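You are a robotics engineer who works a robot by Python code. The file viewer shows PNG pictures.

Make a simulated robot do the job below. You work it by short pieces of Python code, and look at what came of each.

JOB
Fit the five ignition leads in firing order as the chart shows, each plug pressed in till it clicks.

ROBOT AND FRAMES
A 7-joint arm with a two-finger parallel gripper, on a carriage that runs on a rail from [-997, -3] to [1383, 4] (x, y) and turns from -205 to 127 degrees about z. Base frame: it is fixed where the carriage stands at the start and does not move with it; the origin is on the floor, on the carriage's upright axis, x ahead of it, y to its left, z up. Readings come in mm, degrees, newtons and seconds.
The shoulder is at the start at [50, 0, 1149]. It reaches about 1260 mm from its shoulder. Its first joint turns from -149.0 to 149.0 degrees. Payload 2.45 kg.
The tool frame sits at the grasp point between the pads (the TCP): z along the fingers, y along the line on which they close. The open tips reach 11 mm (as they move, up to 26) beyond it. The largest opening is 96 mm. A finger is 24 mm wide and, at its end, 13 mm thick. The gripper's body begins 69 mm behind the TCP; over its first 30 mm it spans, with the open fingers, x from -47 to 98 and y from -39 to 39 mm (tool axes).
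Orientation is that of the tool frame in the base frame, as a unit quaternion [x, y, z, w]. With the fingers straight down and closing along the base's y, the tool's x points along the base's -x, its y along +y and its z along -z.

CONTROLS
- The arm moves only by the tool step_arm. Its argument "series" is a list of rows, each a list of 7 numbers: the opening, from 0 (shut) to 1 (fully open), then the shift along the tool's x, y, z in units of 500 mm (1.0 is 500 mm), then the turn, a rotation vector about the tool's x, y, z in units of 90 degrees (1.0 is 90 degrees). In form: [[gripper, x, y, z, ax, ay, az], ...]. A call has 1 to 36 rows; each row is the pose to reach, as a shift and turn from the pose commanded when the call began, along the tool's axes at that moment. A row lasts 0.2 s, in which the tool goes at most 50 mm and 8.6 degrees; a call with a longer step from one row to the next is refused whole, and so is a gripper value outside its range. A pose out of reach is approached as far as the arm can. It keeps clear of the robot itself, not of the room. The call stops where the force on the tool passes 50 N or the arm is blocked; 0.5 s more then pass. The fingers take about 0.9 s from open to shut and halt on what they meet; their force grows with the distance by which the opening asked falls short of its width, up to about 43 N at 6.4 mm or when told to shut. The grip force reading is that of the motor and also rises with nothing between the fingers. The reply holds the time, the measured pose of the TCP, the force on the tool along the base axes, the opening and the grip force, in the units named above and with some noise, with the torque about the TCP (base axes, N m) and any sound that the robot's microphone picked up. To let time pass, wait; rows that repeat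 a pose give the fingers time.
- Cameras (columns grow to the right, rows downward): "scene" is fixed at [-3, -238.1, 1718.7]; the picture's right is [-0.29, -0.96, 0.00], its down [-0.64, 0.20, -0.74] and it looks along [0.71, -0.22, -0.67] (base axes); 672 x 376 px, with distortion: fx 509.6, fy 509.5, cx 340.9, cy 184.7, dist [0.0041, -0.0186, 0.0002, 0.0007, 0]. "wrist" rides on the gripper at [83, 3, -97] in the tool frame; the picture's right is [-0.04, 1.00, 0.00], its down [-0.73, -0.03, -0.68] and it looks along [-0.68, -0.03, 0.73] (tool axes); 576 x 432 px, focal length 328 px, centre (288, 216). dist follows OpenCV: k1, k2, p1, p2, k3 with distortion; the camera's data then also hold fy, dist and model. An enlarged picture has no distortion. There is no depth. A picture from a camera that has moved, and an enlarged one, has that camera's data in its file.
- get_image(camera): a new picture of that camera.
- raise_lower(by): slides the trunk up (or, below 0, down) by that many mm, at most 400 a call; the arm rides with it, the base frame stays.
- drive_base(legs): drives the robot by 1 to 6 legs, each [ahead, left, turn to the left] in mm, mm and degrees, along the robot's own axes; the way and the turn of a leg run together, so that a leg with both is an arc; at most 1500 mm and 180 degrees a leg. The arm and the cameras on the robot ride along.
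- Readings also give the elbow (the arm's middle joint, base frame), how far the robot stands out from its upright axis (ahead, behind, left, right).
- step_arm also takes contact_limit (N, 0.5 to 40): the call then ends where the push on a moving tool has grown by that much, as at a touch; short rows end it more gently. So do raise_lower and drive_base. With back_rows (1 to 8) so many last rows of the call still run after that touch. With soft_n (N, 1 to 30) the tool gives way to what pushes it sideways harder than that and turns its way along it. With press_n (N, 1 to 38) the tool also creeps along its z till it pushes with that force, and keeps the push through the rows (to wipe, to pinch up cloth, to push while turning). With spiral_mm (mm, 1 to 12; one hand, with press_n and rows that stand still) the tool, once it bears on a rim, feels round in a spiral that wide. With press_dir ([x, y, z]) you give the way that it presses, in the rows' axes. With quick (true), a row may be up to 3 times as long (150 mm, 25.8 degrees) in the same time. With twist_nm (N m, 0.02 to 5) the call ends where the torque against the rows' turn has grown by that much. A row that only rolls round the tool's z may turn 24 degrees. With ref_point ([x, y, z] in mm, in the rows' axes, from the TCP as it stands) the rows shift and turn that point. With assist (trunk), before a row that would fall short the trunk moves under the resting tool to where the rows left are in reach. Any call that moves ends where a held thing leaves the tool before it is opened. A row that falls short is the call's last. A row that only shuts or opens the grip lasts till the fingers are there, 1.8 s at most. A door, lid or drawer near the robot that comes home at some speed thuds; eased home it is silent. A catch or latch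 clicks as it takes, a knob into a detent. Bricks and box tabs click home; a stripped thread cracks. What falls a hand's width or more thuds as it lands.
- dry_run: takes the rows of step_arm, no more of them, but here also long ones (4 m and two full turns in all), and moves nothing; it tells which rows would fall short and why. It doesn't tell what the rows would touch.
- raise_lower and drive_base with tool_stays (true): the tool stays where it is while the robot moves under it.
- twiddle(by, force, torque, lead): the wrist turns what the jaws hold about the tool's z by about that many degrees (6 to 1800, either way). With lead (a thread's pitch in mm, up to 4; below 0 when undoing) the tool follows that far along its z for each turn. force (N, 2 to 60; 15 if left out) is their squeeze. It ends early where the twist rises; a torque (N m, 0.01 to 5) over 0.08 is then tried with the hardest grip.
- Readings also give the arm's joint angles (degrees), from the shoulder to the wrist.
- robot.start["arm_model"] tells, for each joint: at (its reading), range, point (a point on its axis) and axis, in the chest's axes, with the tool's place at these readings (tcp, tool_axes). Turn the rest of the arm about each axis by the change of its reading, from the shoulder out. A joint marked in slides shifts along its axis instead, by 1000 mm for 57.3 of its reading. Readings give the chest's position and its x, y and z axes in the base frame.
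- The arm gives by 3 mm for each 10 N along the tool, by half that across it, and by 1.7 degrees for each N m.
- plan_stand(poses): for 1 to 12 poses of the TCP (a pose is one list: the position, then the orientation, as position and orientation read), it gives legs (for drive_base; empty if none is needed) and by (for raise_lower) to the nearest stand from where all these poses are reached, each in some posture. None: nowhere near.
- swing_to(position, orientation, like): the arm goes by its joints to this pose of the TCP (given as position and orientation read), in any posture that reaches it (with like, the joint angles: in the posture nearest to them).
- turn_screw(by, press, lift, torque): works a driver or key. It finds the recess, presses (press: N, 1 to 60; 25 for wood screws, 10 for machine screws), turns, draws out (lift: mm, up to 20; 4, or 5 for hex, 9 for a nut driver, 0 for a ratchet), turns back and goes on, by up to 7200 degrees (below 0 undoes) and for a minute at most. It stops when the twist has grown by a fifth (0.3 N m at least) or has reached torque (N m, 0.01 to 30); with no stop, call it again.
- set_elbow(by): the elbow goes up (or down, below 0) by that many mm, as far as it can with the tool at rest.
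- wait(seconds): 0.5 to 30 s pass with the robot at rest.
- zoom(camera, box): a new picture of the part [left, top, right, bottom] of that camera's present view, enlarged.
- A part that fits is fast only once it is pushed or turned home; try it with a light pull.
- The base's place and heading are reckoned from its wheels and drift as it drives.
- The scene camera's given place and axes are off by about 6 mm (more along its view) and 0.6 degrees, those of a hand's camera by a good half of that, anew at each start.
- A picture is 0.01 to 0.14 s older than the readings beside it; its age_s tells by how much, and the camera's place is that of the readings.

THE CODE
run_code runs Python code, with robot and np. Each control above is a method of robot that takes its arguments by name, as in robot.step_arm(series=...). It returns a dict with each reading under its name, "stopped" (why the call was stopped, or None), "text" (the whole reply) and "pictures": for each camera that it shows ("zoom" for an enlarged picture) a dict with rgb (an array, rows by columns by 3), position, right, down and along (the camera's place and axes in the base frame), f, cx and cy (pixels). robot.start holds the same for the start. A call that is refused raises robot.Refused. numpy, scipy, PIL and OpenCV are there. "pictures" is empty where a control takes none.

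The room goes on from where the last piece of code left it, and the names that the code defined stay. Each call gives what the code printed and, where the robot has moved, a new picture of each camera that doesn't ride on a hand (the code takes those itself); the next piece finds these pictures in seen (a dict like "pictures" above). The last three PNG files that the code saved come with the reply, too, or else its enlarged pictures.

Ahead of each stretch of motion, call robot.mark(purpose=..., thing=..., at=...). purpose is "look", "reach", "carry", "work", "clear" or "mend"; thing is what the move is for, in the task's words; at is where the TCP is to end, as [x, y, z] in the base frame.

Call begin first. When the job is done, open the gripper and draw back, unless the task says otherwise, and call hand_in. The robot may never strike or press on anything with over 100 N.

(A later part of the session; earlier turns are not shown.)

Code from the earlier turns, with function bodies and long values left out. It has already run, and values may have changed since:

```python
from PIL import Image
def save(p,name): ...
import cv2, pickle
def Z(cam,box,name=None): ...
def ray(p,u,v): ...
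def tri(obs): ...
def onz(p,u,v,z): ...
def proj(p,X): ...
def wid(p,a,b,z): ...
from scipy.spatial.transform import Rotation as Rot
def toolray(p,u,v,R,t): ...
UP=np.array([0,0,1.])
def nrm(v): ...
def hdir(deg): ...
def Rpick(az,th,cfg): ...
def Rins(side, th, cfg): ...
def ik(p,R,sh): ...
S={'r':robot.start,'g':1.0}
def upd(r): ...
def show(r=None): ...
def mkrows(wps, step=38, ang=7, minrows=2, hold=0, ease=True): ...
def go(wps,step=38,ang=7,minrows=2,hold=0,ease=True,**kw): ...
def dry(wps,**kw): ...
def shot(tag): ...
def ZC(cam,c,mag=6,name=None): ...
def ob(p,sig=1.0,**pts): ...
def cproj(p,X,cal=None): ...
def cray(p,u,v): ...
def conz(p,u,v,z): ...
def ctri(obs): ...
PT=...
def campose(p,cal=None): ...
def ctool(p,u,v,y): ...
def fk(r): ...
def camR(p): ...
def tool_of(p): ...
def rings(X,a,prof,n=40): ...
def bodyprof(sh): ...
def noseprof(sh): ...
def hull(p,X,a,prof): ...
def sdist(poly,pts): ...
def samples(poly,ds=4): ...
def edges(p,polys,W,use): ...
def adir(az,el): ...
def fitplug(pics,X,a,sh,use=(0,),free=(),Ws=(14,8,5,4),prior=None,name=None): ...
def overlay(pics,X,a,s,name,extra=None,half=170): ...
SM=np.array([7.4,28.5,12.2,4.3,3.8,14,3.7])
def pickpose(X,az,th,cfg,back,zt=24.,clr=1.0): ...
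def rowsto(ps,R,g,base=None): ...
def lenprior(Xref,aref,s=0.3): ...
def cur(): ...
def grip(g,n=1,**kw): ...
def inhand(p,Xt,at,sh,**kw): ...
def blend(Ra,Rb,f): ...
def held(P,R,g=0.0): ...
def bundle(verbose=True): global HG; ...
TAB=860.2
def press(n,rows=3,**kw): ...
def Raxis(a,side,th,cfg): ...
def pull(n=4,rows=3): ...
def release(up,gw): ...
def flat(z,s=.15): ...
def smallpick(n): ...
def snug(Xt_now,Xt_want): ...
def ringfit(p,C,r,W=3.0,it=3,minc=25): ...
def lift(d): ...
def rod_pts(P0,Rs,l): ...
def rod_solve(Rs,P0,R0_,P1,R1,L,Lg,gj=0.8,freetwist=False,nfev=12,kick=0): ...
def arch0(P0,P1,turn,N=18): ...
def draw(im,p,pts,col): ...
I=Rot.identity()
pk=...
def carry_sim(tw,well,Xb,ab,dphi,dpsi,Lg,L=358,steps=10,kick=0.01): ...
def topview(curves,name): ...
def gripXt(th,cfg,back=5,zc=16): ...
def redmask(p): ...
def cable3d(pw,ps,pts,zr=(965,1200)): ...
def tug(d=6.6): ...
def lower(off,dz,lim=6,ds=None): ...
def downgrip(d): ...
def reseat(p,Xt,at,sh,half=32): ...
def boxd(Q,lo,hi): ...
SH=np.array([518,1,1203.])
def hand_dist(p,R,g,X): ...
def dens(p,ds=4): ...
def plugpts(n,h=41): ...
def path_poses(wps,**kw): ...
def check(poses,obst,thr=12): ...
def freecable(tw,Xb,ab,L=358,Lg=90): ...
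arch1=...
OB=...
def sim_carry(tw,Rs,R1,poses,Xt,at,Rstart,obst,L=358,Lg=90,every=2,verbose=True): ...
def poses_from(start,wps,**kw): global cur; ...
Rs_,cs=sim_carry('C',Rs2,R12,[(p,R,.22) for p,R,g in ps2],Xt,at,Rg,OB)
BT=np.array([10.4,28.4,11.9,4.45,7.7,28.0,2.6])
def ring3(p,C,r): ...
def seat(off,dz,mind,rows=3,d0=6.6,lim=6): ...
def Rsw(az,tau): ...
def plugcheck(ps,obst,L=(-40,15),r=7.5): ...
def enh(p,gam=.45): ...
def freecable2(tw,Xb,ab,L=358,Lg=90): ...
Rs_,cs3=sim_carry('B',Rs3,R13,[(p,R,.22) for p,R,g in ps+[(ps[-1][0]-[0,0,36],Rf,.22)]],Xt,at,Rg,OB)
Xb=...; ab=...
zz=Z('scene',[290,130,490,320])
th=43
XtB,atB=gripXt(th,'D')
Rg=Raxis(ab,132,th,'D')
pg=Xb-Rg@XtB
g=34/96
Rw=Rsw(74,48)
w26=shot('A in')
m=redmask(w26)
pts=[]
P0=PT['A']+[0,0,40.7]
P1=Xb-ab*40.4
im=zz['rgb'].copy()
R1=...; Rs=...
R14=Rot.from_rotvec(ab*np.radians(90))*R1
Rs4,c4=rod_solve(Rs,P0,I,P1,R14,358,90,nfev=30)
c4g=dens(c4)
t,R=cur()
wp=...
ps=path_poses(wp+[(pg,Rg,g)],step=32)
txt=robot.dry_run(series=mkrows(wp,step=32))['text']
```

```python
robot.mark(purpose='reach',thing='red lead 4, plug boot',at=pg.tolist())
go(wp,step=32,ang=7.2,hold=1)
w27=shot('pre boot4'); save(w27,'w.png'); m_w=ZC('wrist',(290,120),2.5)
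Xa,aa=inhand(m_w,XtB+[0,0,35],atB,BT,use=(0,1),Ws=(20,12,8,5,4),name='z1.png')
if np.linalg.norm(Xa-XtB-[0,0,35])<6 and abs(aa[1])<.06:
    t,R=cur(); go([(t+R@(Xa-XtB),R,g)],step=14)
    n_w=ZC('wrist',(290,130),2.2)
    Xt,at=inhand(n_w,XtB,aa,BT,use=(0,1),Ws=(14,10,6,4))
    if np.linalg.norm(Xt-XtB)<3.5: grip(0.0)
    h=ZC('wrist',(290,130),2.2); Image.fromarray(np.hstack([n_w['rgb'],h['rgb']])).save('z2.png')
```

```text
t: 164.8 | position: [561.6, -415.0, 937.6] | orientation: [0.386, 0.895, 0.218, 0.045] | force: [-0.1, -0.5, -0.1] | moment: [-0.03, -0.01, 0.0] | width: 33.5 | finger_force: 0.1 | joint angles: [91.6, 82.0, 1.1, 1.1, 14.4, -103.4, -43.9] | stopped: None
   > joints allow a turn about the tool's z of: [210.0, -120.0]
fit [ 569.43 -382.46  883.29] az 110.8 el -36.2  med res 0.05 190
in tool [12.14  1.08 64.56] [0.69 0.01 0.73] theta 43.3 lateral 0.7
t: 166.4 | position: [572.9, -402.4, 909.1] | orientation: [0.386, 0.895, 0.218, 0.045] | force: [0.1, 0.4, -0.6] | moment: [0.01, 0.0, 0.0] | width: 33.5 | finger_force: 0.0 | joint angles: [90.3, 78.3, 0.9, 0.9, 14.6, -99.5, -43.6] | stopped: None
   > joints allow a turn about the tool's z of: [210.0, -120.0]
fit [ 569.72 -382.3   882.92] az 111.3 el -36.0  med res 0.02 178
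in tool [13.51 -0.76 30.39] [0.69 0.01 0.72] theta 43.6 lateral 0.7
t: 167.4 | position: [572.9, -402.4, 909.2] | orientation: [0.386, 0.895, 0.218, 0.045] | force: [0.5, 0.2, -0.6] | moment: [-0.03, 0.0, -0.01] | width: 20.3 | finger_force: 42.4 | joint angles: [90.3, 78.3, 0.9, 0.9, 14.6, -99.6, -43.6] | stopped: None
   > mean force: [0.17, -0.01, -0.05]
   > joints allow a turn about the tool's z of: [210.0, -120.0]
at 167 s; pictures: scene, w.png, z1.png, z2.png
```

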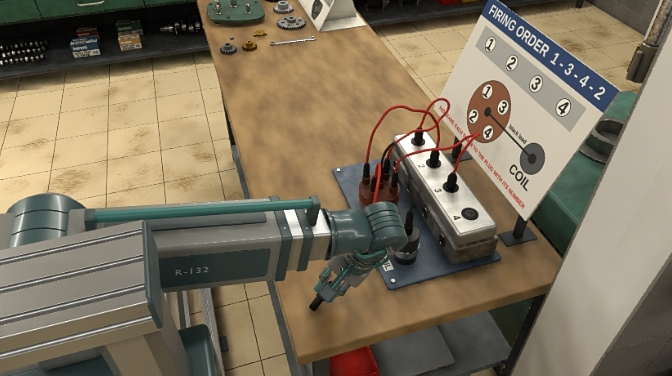

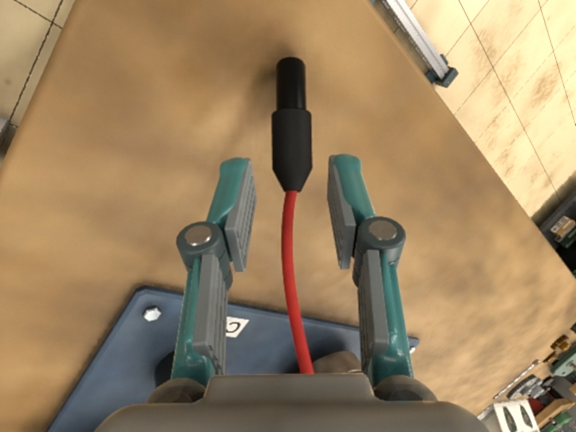

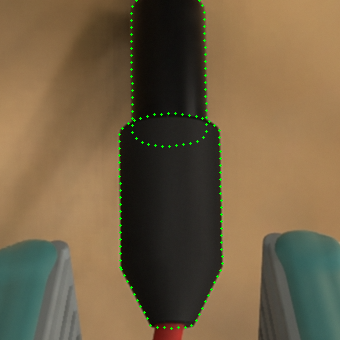

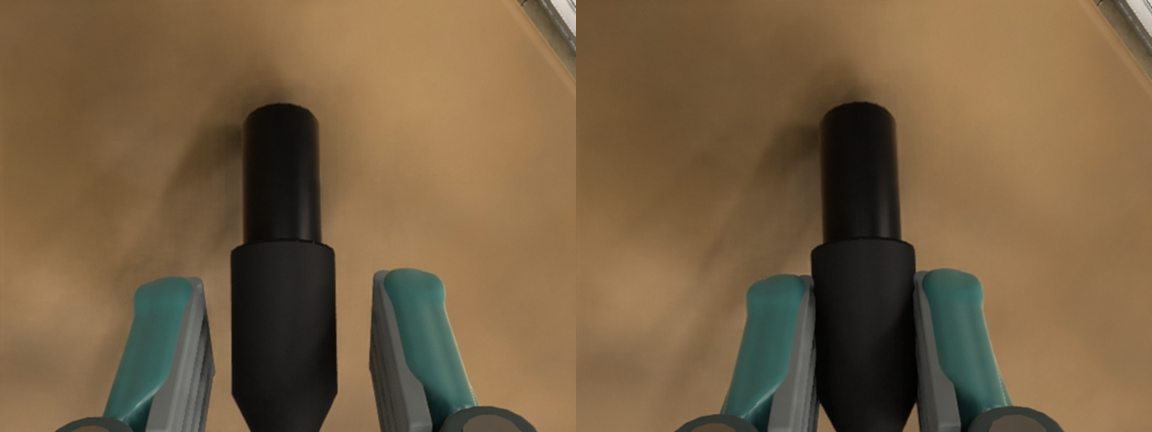

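```python
Xt[1]=0.0; at[1]=0; at=nrm(at); Xt=Xt+at*.2; th=np.degrees(np.arctan2(at[0],at[2]))
t,Rg=cur(); P0=t+Rg@Xt; Rf=Rins(162,th,'D')
wy,wz=np.meshgrid(np.arange(295,450,10),np.arange(860,1500,10)); OB['wall']=(np.c_[wy.ravel(),np.full(wy.size,-795),wz.ravel()],0)
wp=[held(P0+[8,-45,65],blend(Rg,Rf,.12)),held([598,-525,1072],blend(Rg,Rf,.45)),held([608,-600,1116],blend(Rg,Rf,.75)),held([618,-690,1080],Rf),held(PT['w4']+[-2,4,48],Rf),held(PT['w4']+[0,0,36],Rf)]
ps=path_poses(wp,step=32); pe=ps+[(ps[-1][0]-[0,0,36],Rf,.22)]; check(pe,OB,70); plugcheck(ps,OB,(-40,28),10); dry(wp,step=32,ang=6.5)
Rs_,cs4=sim_carry('A',Rs4,R14,[(p,R,.22) for p,R,g in pe],Xt,at,Rg,OB)
topview([(pk,(0,0,0)),(arch1,(255,0,0)),(cs[-1],(255,0,0)),(cs3[-1],(255,0,0))]+[(c,(0,180,0)) for c in cs4[:-1]]+[(cs4[-1],(0,0,255))],'z3.png')
```

```text
rows 19 {('K', 'fing'): (44.6, 8), ('cover', 'fing'): (7.8, 18), ('cover', 'link'): (33.9, 18), ('cover', 'body'): (65.9, 18), ('arch3', 'fing'): (66.5, 17), ('w3', 'fing'): (58.7, 18), ('wall', 'arm'): (62.3, 18)}
minL 492 maxpitch 104 minpitch 77
plug {'cover': (2.7, 17)}
every row is in reach
{('K', 'cable'): (0.9, 2), ('cover', 'plug'): (-8.4, 18)} max chord 244.0
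at 167 s; pictures: scene, z3.png
```

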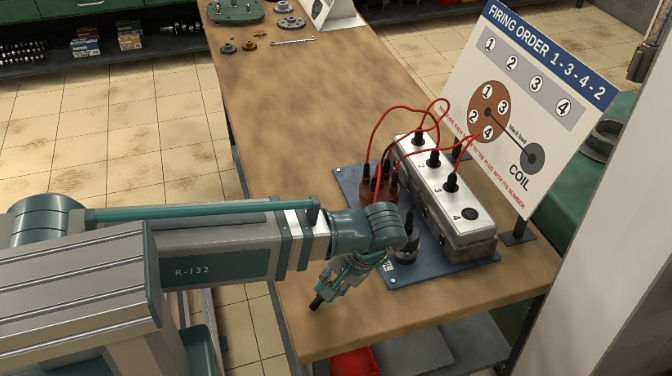

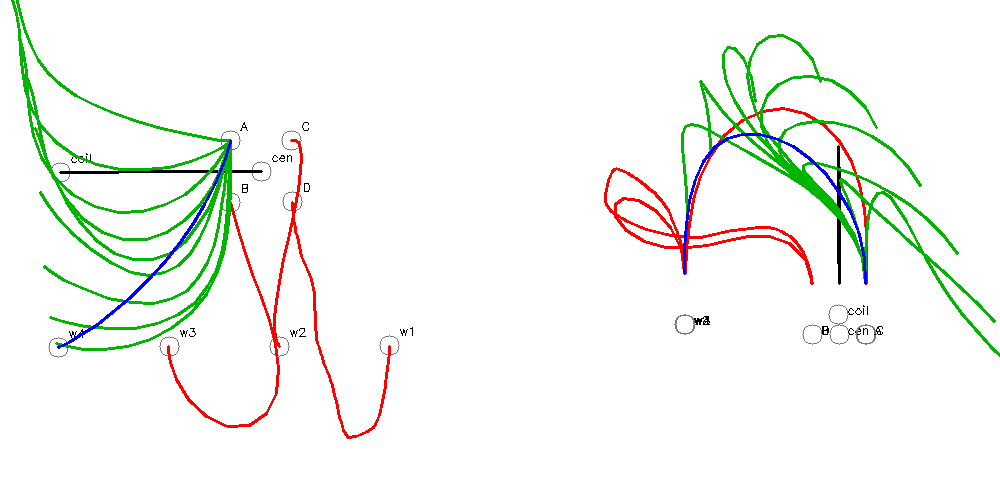

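```python
wp=[held(P0+[8,-35,75],blend(Rg,Rf,.12)),held([590,-490,1090],blend(Rg,Rf,.4)),held([598,-585,1150],blend(Rg,Rf,.7)),held([612,-690,1105],blend(Rg,Rf,.97)),held(PT['w4']+[-2,4,50],Rf),held(PT['w4']+[0,0,36],Rf)]
ps=path_poses(wp,step=32); pe=ps+[(ps[-1][0]-[0,0,36],Rf,.22)]; check(pe,OB,50); txt=robot.dry_run(series=mkrows(wp,step=32,ang=6.5))['text']; print(txt)
Rs_,cs4=sim_carry('A',Rs4,R14,[(p,R,.22) for p,R,g in pe],Xt,at,Rg,OB)
for c in cs4:
    d=dens(c); i=np.where(d[:,1]<-587.5)[0]
    print(d[i[0]].round(0) if len(i) else None,end=' ')
if txt.startswith('every'):
    robot.mark(purpose='carry',thing='red lead 4, boot to plug 4',at=wp[-1][0].tolist())
    go(wp,step=30,ang=6.5,hold=1)
    w28=shot('over w4'); save(w28,'w.png'); d_w=ZC('wrist',(290,110),2.2); r_w=ZC('wrist',(287,60),6)
    t,R=tool_of(r_w); P=t+R@Xt
    overlay([d_w],P,R@at,BT,'z1.png',extra=[PT['w4']],half=215)
    H=ring3(r_w,PT['w4'],8.8); print('shoulder',P,R@at,'off',H-P); tc,Rc=cur(); print('model off',PT['w4']-(tc+Rc@Xt))
```

```text
rows 21 {('cover', 'fing'): (7.8, 20), ('cover', 'link'): (33.9, 20)}
minL 490 maxpitch 108 minpitch 77
every row is in reach
{('K', 'cable'): (2.2, 20), ('cover', 'plug'): (-8.4, 20)} max chord 256.0
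None None [ 742. -588. 1059.] [ 749. -590. 1057.] [ 752. -589. 1057.] [ 751. -589. 1062.] [ 755. -588. 1059.] [ 758. -589. 1054.] [ 763. -589. 1050.] [ 764. -589. 1050.] [ 756. -588. 1067.] t: 172.2 | position: [616.7, -722.6, 1028.2] | orientation: [0.146, 0.918, -0.057, 0.365] | force: [0.7, 0.7, 0.0] | moment: [-0.03, -0.03, 0.03] | width: 20.3 | finger_force: 43.3 | joint angles: [94.0, 88.5, 6.3, 6.3, 42.7, -79.0, -80.3] | stopped: None
   > joints allow a turn about the tool's z of: [250.0, -90.0]
ring [ 628.49 -726.74  960.67] n 69 r 8.89 res 0.10
ring3 [ 627.25 -726.27  961.39] 143 res 0.45
shoulder [ 627.97 -726.45  996.69] [-0.  0. -1.] off [ -0.72   0.18 -35.3 ]
model off [ -0.55  -1.74 -35.98]
at 172 s; pictures: scene, w.png, z1.png
```

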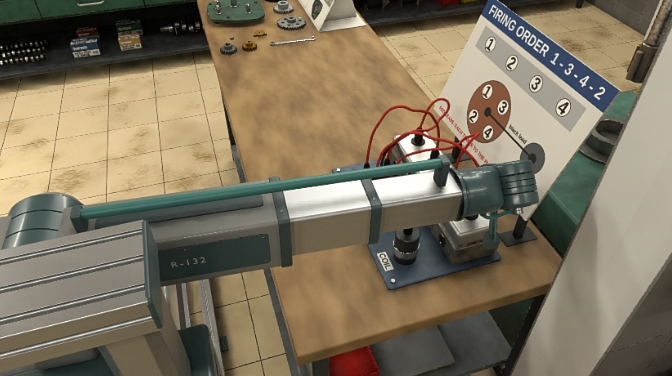

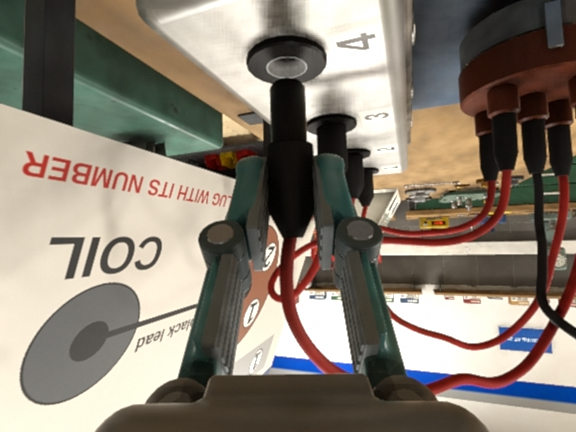

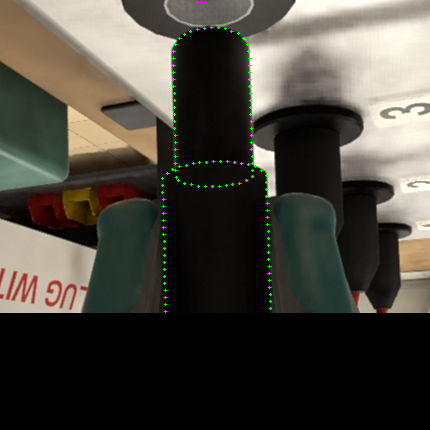

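```python
t,R=cur()
robot.mark(purpose='work',thing='red lead 4, boot onto plug 4',at=(t+[-.5,0,-35.5]).tolist())
ok=seat([-.5,0],34,21,rows=5,d0=6.8,lim=7)
w29=shot('w4 in'); save(w29,'w.png'); f_w4=ZC('wrist',(310,150),4); Image.fromarray(enh(f_w4)).save('z1.png'); f_d=ZC('wrist',(520,170),3.5); save(f_d,'z2.png')
```

```text
t: 175.3 | position: [616.2, -724.7, 1001.0] | orientation: [0.147, 0.917, -0.058, 0.367] | force: [0.5, 0.6, -1.8] | moment: [0.02, 0.01, 0.02] | width: 20.3 | finger_force: 42.7 | joint angles: [94.1, 86.2, 6.4, 6.4, 43.2, -77.5, -82.0] | stopped: stopped in row 13: the force on the tool changed by as much as was asked; the commanded pose now lies on the row's line, as far along as the tool got
   > joints allow a turn about the tool's z of: [250.0, -90.0]
moved [ -0.78  -1.71 -26.47] shoulder [ 626.85 -727.88  970.23]
t: 176.6 | position: [616.6, -724.5, 990.3] | orientation: [0.146, 0.916, -0.057, 0.37] | force: [2.2, 1.2, 10.7] | moment: [0.01, -0.16, 0.03] | width: 20.3 | finger_force: 42.9 | joint angles: [94.2, 85.3, 6.4, 6.4, 43.8, -76.9, -82.8] | stopped: None
   > mean force: [1.05, 0.88, 7.63]
   > joints allow a turn about the tool's z of: [250.0, -90.0]
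   > heard: snap
moved [  0.35  -0.31 -10.44] shoulder [ 627.43 -728.23  959.87]
t: 177.3 | position: [617.0, -724.8, 990.4] | orientation: [0.146, 0.917, -0.054, 0.366] | force: [0.7, 2.2, -4.3] | moment: [0.12, -0.03, 0.06] | width: 20.3 | finger_force: 42.7 | joint angles: [94.1, 85.5, 6.4, 6.4, 43.3, -77.1, -82.4] | stopped: None
   > joints allow a turn about the tool's z of: [250.0, -90.0]
moved [ 0.17 -0.14  0.03] shoulder [ 627.38 -728.16  959.8 ]
at 177 s; pictures: scene, w.png, z1.png, z2.png
```

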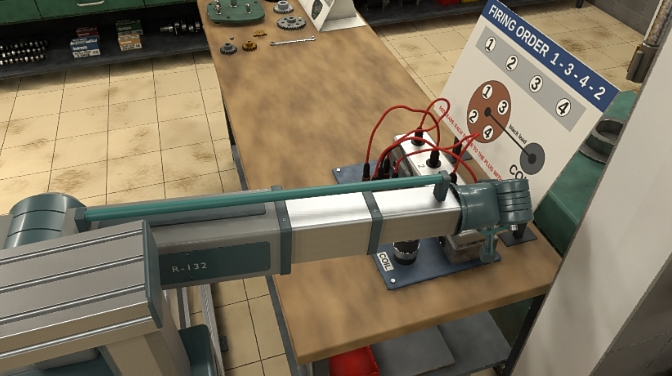

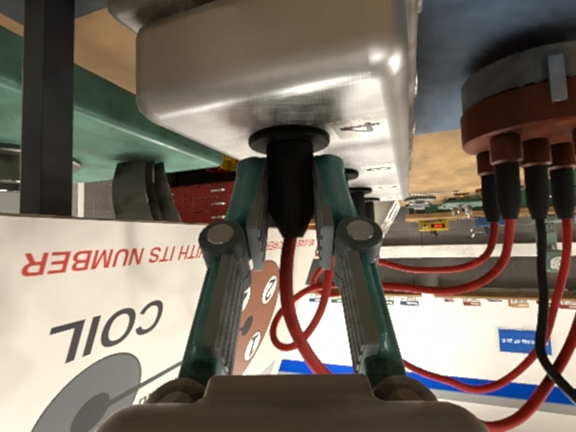

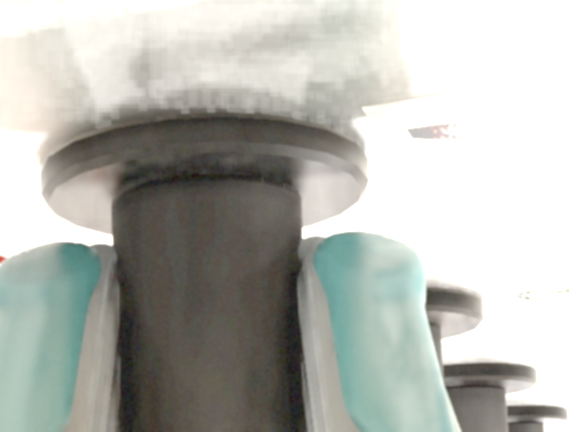

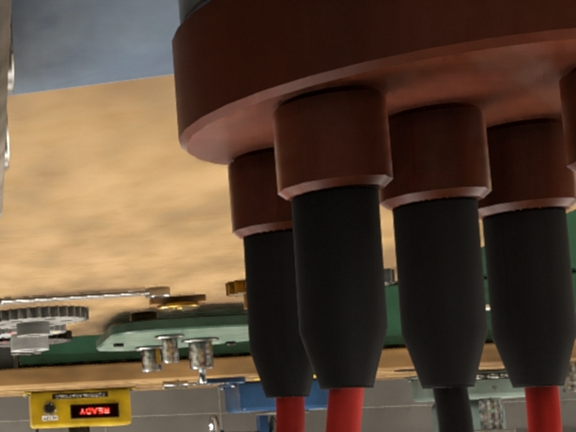

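```python
t,R=cur(); end=np.array([505,-640,1110.])
robot.mark(purpose='clear',thing='red lead 4, boot',at=end.tolist())
release(-2.0,34)
v4=ZC('wrist',(330,150),4)
t,R=cur(); OB['arch4']=(dens(cs4[-1]),4); OB['w4']=(plugpts('w4'),10.5)
wp=[(t-45*R[:,2],R,36/96),(end,Rins(172,22,'D'),1.0)]
check(path_poses(wp,step=30),OB,45); txt=robot.dry_run(series=mkrows(wp,step=30))['text']; print(txt)
if txt.startswith('every'):
    go(wp,step=30,hold=2)
w30=shot('end'); save(w30,'w.png'); Image.fromarray(enh(v4,.7)).save('z1.png'); e1=Z('scene',[340,85,510,270],'z2.png')
```

```text
t: 178.0 | position: [615.6, -724.0, 991.6] | orientation: [0.146, 0.917, -0.058, 0.367] | force: [0.6, -0.1, 0.2] | moment: [-0.02, 0.01, -0.02] | width: 34.0 | finger_force: 0.1 | joint angles: [94.1, 85.5, 6.4, 6.4, 43.2, -76.8, -82.7] | stopped: None
   > joints allow a turn about the tool's z of: [250.0, -90.0]
rows 9 {('cover', 'fing'): (14.4, 0), ('cover', 'link'): (40.6, 0), ('arch4', 'fing'): (12.9, 0), ('arch4', 'link'): (19.7, 0), ('arch4', 'body'): (40.4, 0), ('w4', 'fing'): (5.9, 0), ('w4', 'link'): (18.8, 0)}
minL 646 maxpitch 99 minpitch 78
every row is in reach
t: 180.3 | position: [506.0, -641.9, 1109.3] | orientation: [0.069, 0.979, -0.01, 0.193] | force: [-0.9, 0.0, 0.2] | moment: [-0.02, 0.01, -0.01] | width: 96.0 | finger_force: 0.0 | joint angles: [98.9, 99.4, 5.4, 5.4, 22.6, -99.3, -86.7] | stopped: None
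   > mean force: [-0.08, 0.5, 0.19]
   > joints allow a turn about the tool's z of: [260.0, -80.0]
at 180 s; pictures: scene, w.png, z1.png, z2.png
```

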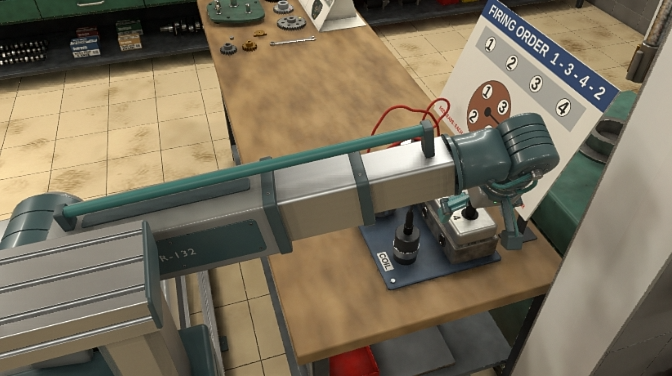

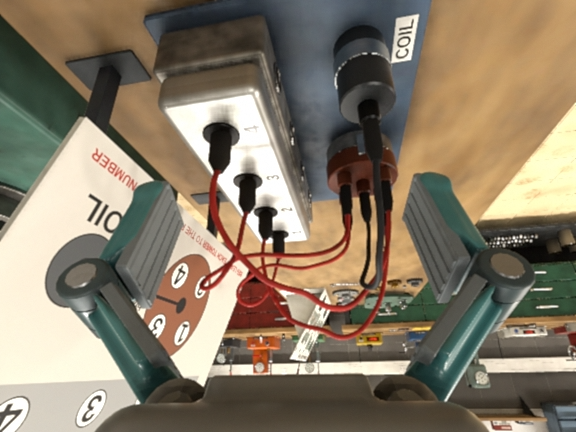

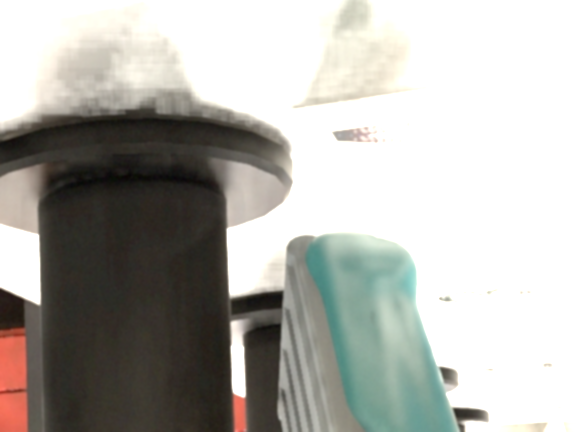

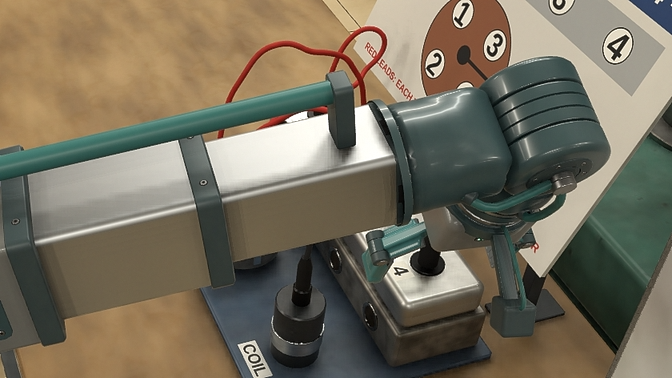

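```python
ims=[]
tw=cur()[0]-tool_of(w30)[0]; w30['cam']='wrist'
for n in ('w1','w2','w3','w4','coil','B','cen','A'):
    c=cproj(w30,PT[n]+[0,0,15]); p=ZC('wrist',c,6); sh=BT if n[0]=='w' else SM
    im=enh(p,.75)
    for q in samples(hull(p,PT[n]-tw,-UP,bodyprof(sh)),9)[0]: cv2.circle(im,(int(q[0]),int(q[1])),1,(0,255,0),-1)
    q=cproj(p,PT[n]+[0,0,15]).astype(int); im=cv2.copyMakeBorder(im,300,300,300,300,cv2.BORDER_CONSTANT)[300+q[1]-200:300+q[1]+200,300+q[0]-140:300+q[0]+140].copy(); cv2.putText(im,n,(5,25),0,.8,(0,0,255),2); ims.append(im)
Image.fromarray(np.vstack([np.hstack(ims[:4]),np.hstack(ims[4:])])).save('z1.png')
e2=Z('wrist',[185,90,425,350],'z2.png')
Image.fromarray(np.hstack([enh(f_w4,.8)[330:432,420:576].repeat(4,0).repeat(4,1)])).save('z3.png')
```

```text
at 180 s; pictures: z1.png, z2.png, z3.png
```

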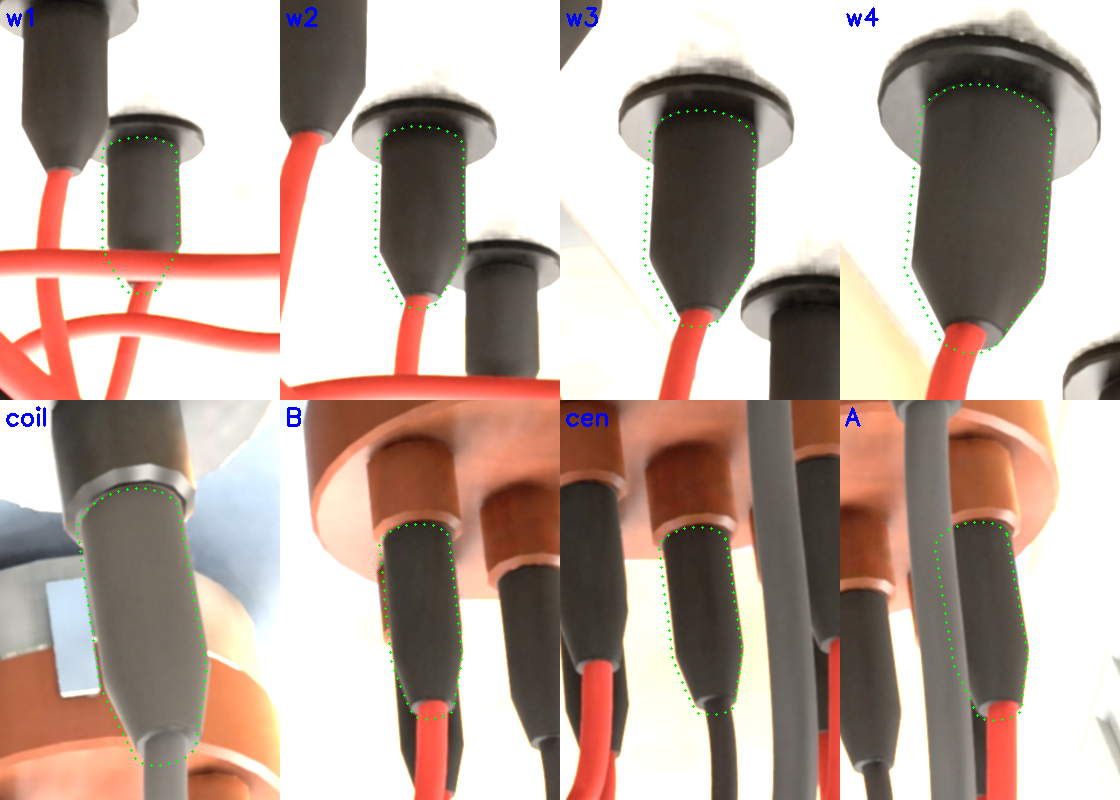

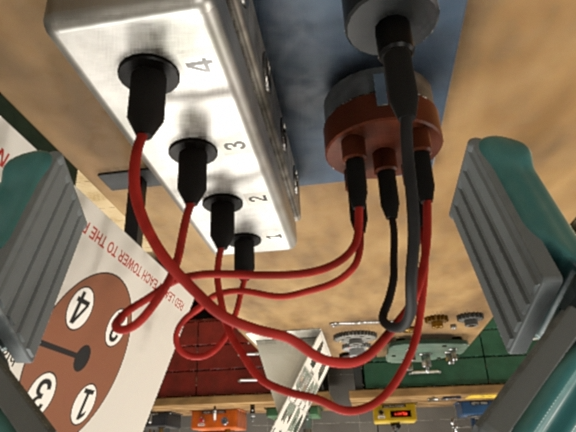

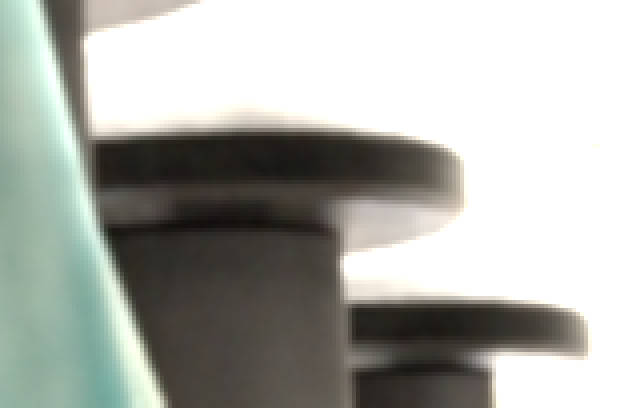

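Request:
hand_in()

```text
Handed in.
```

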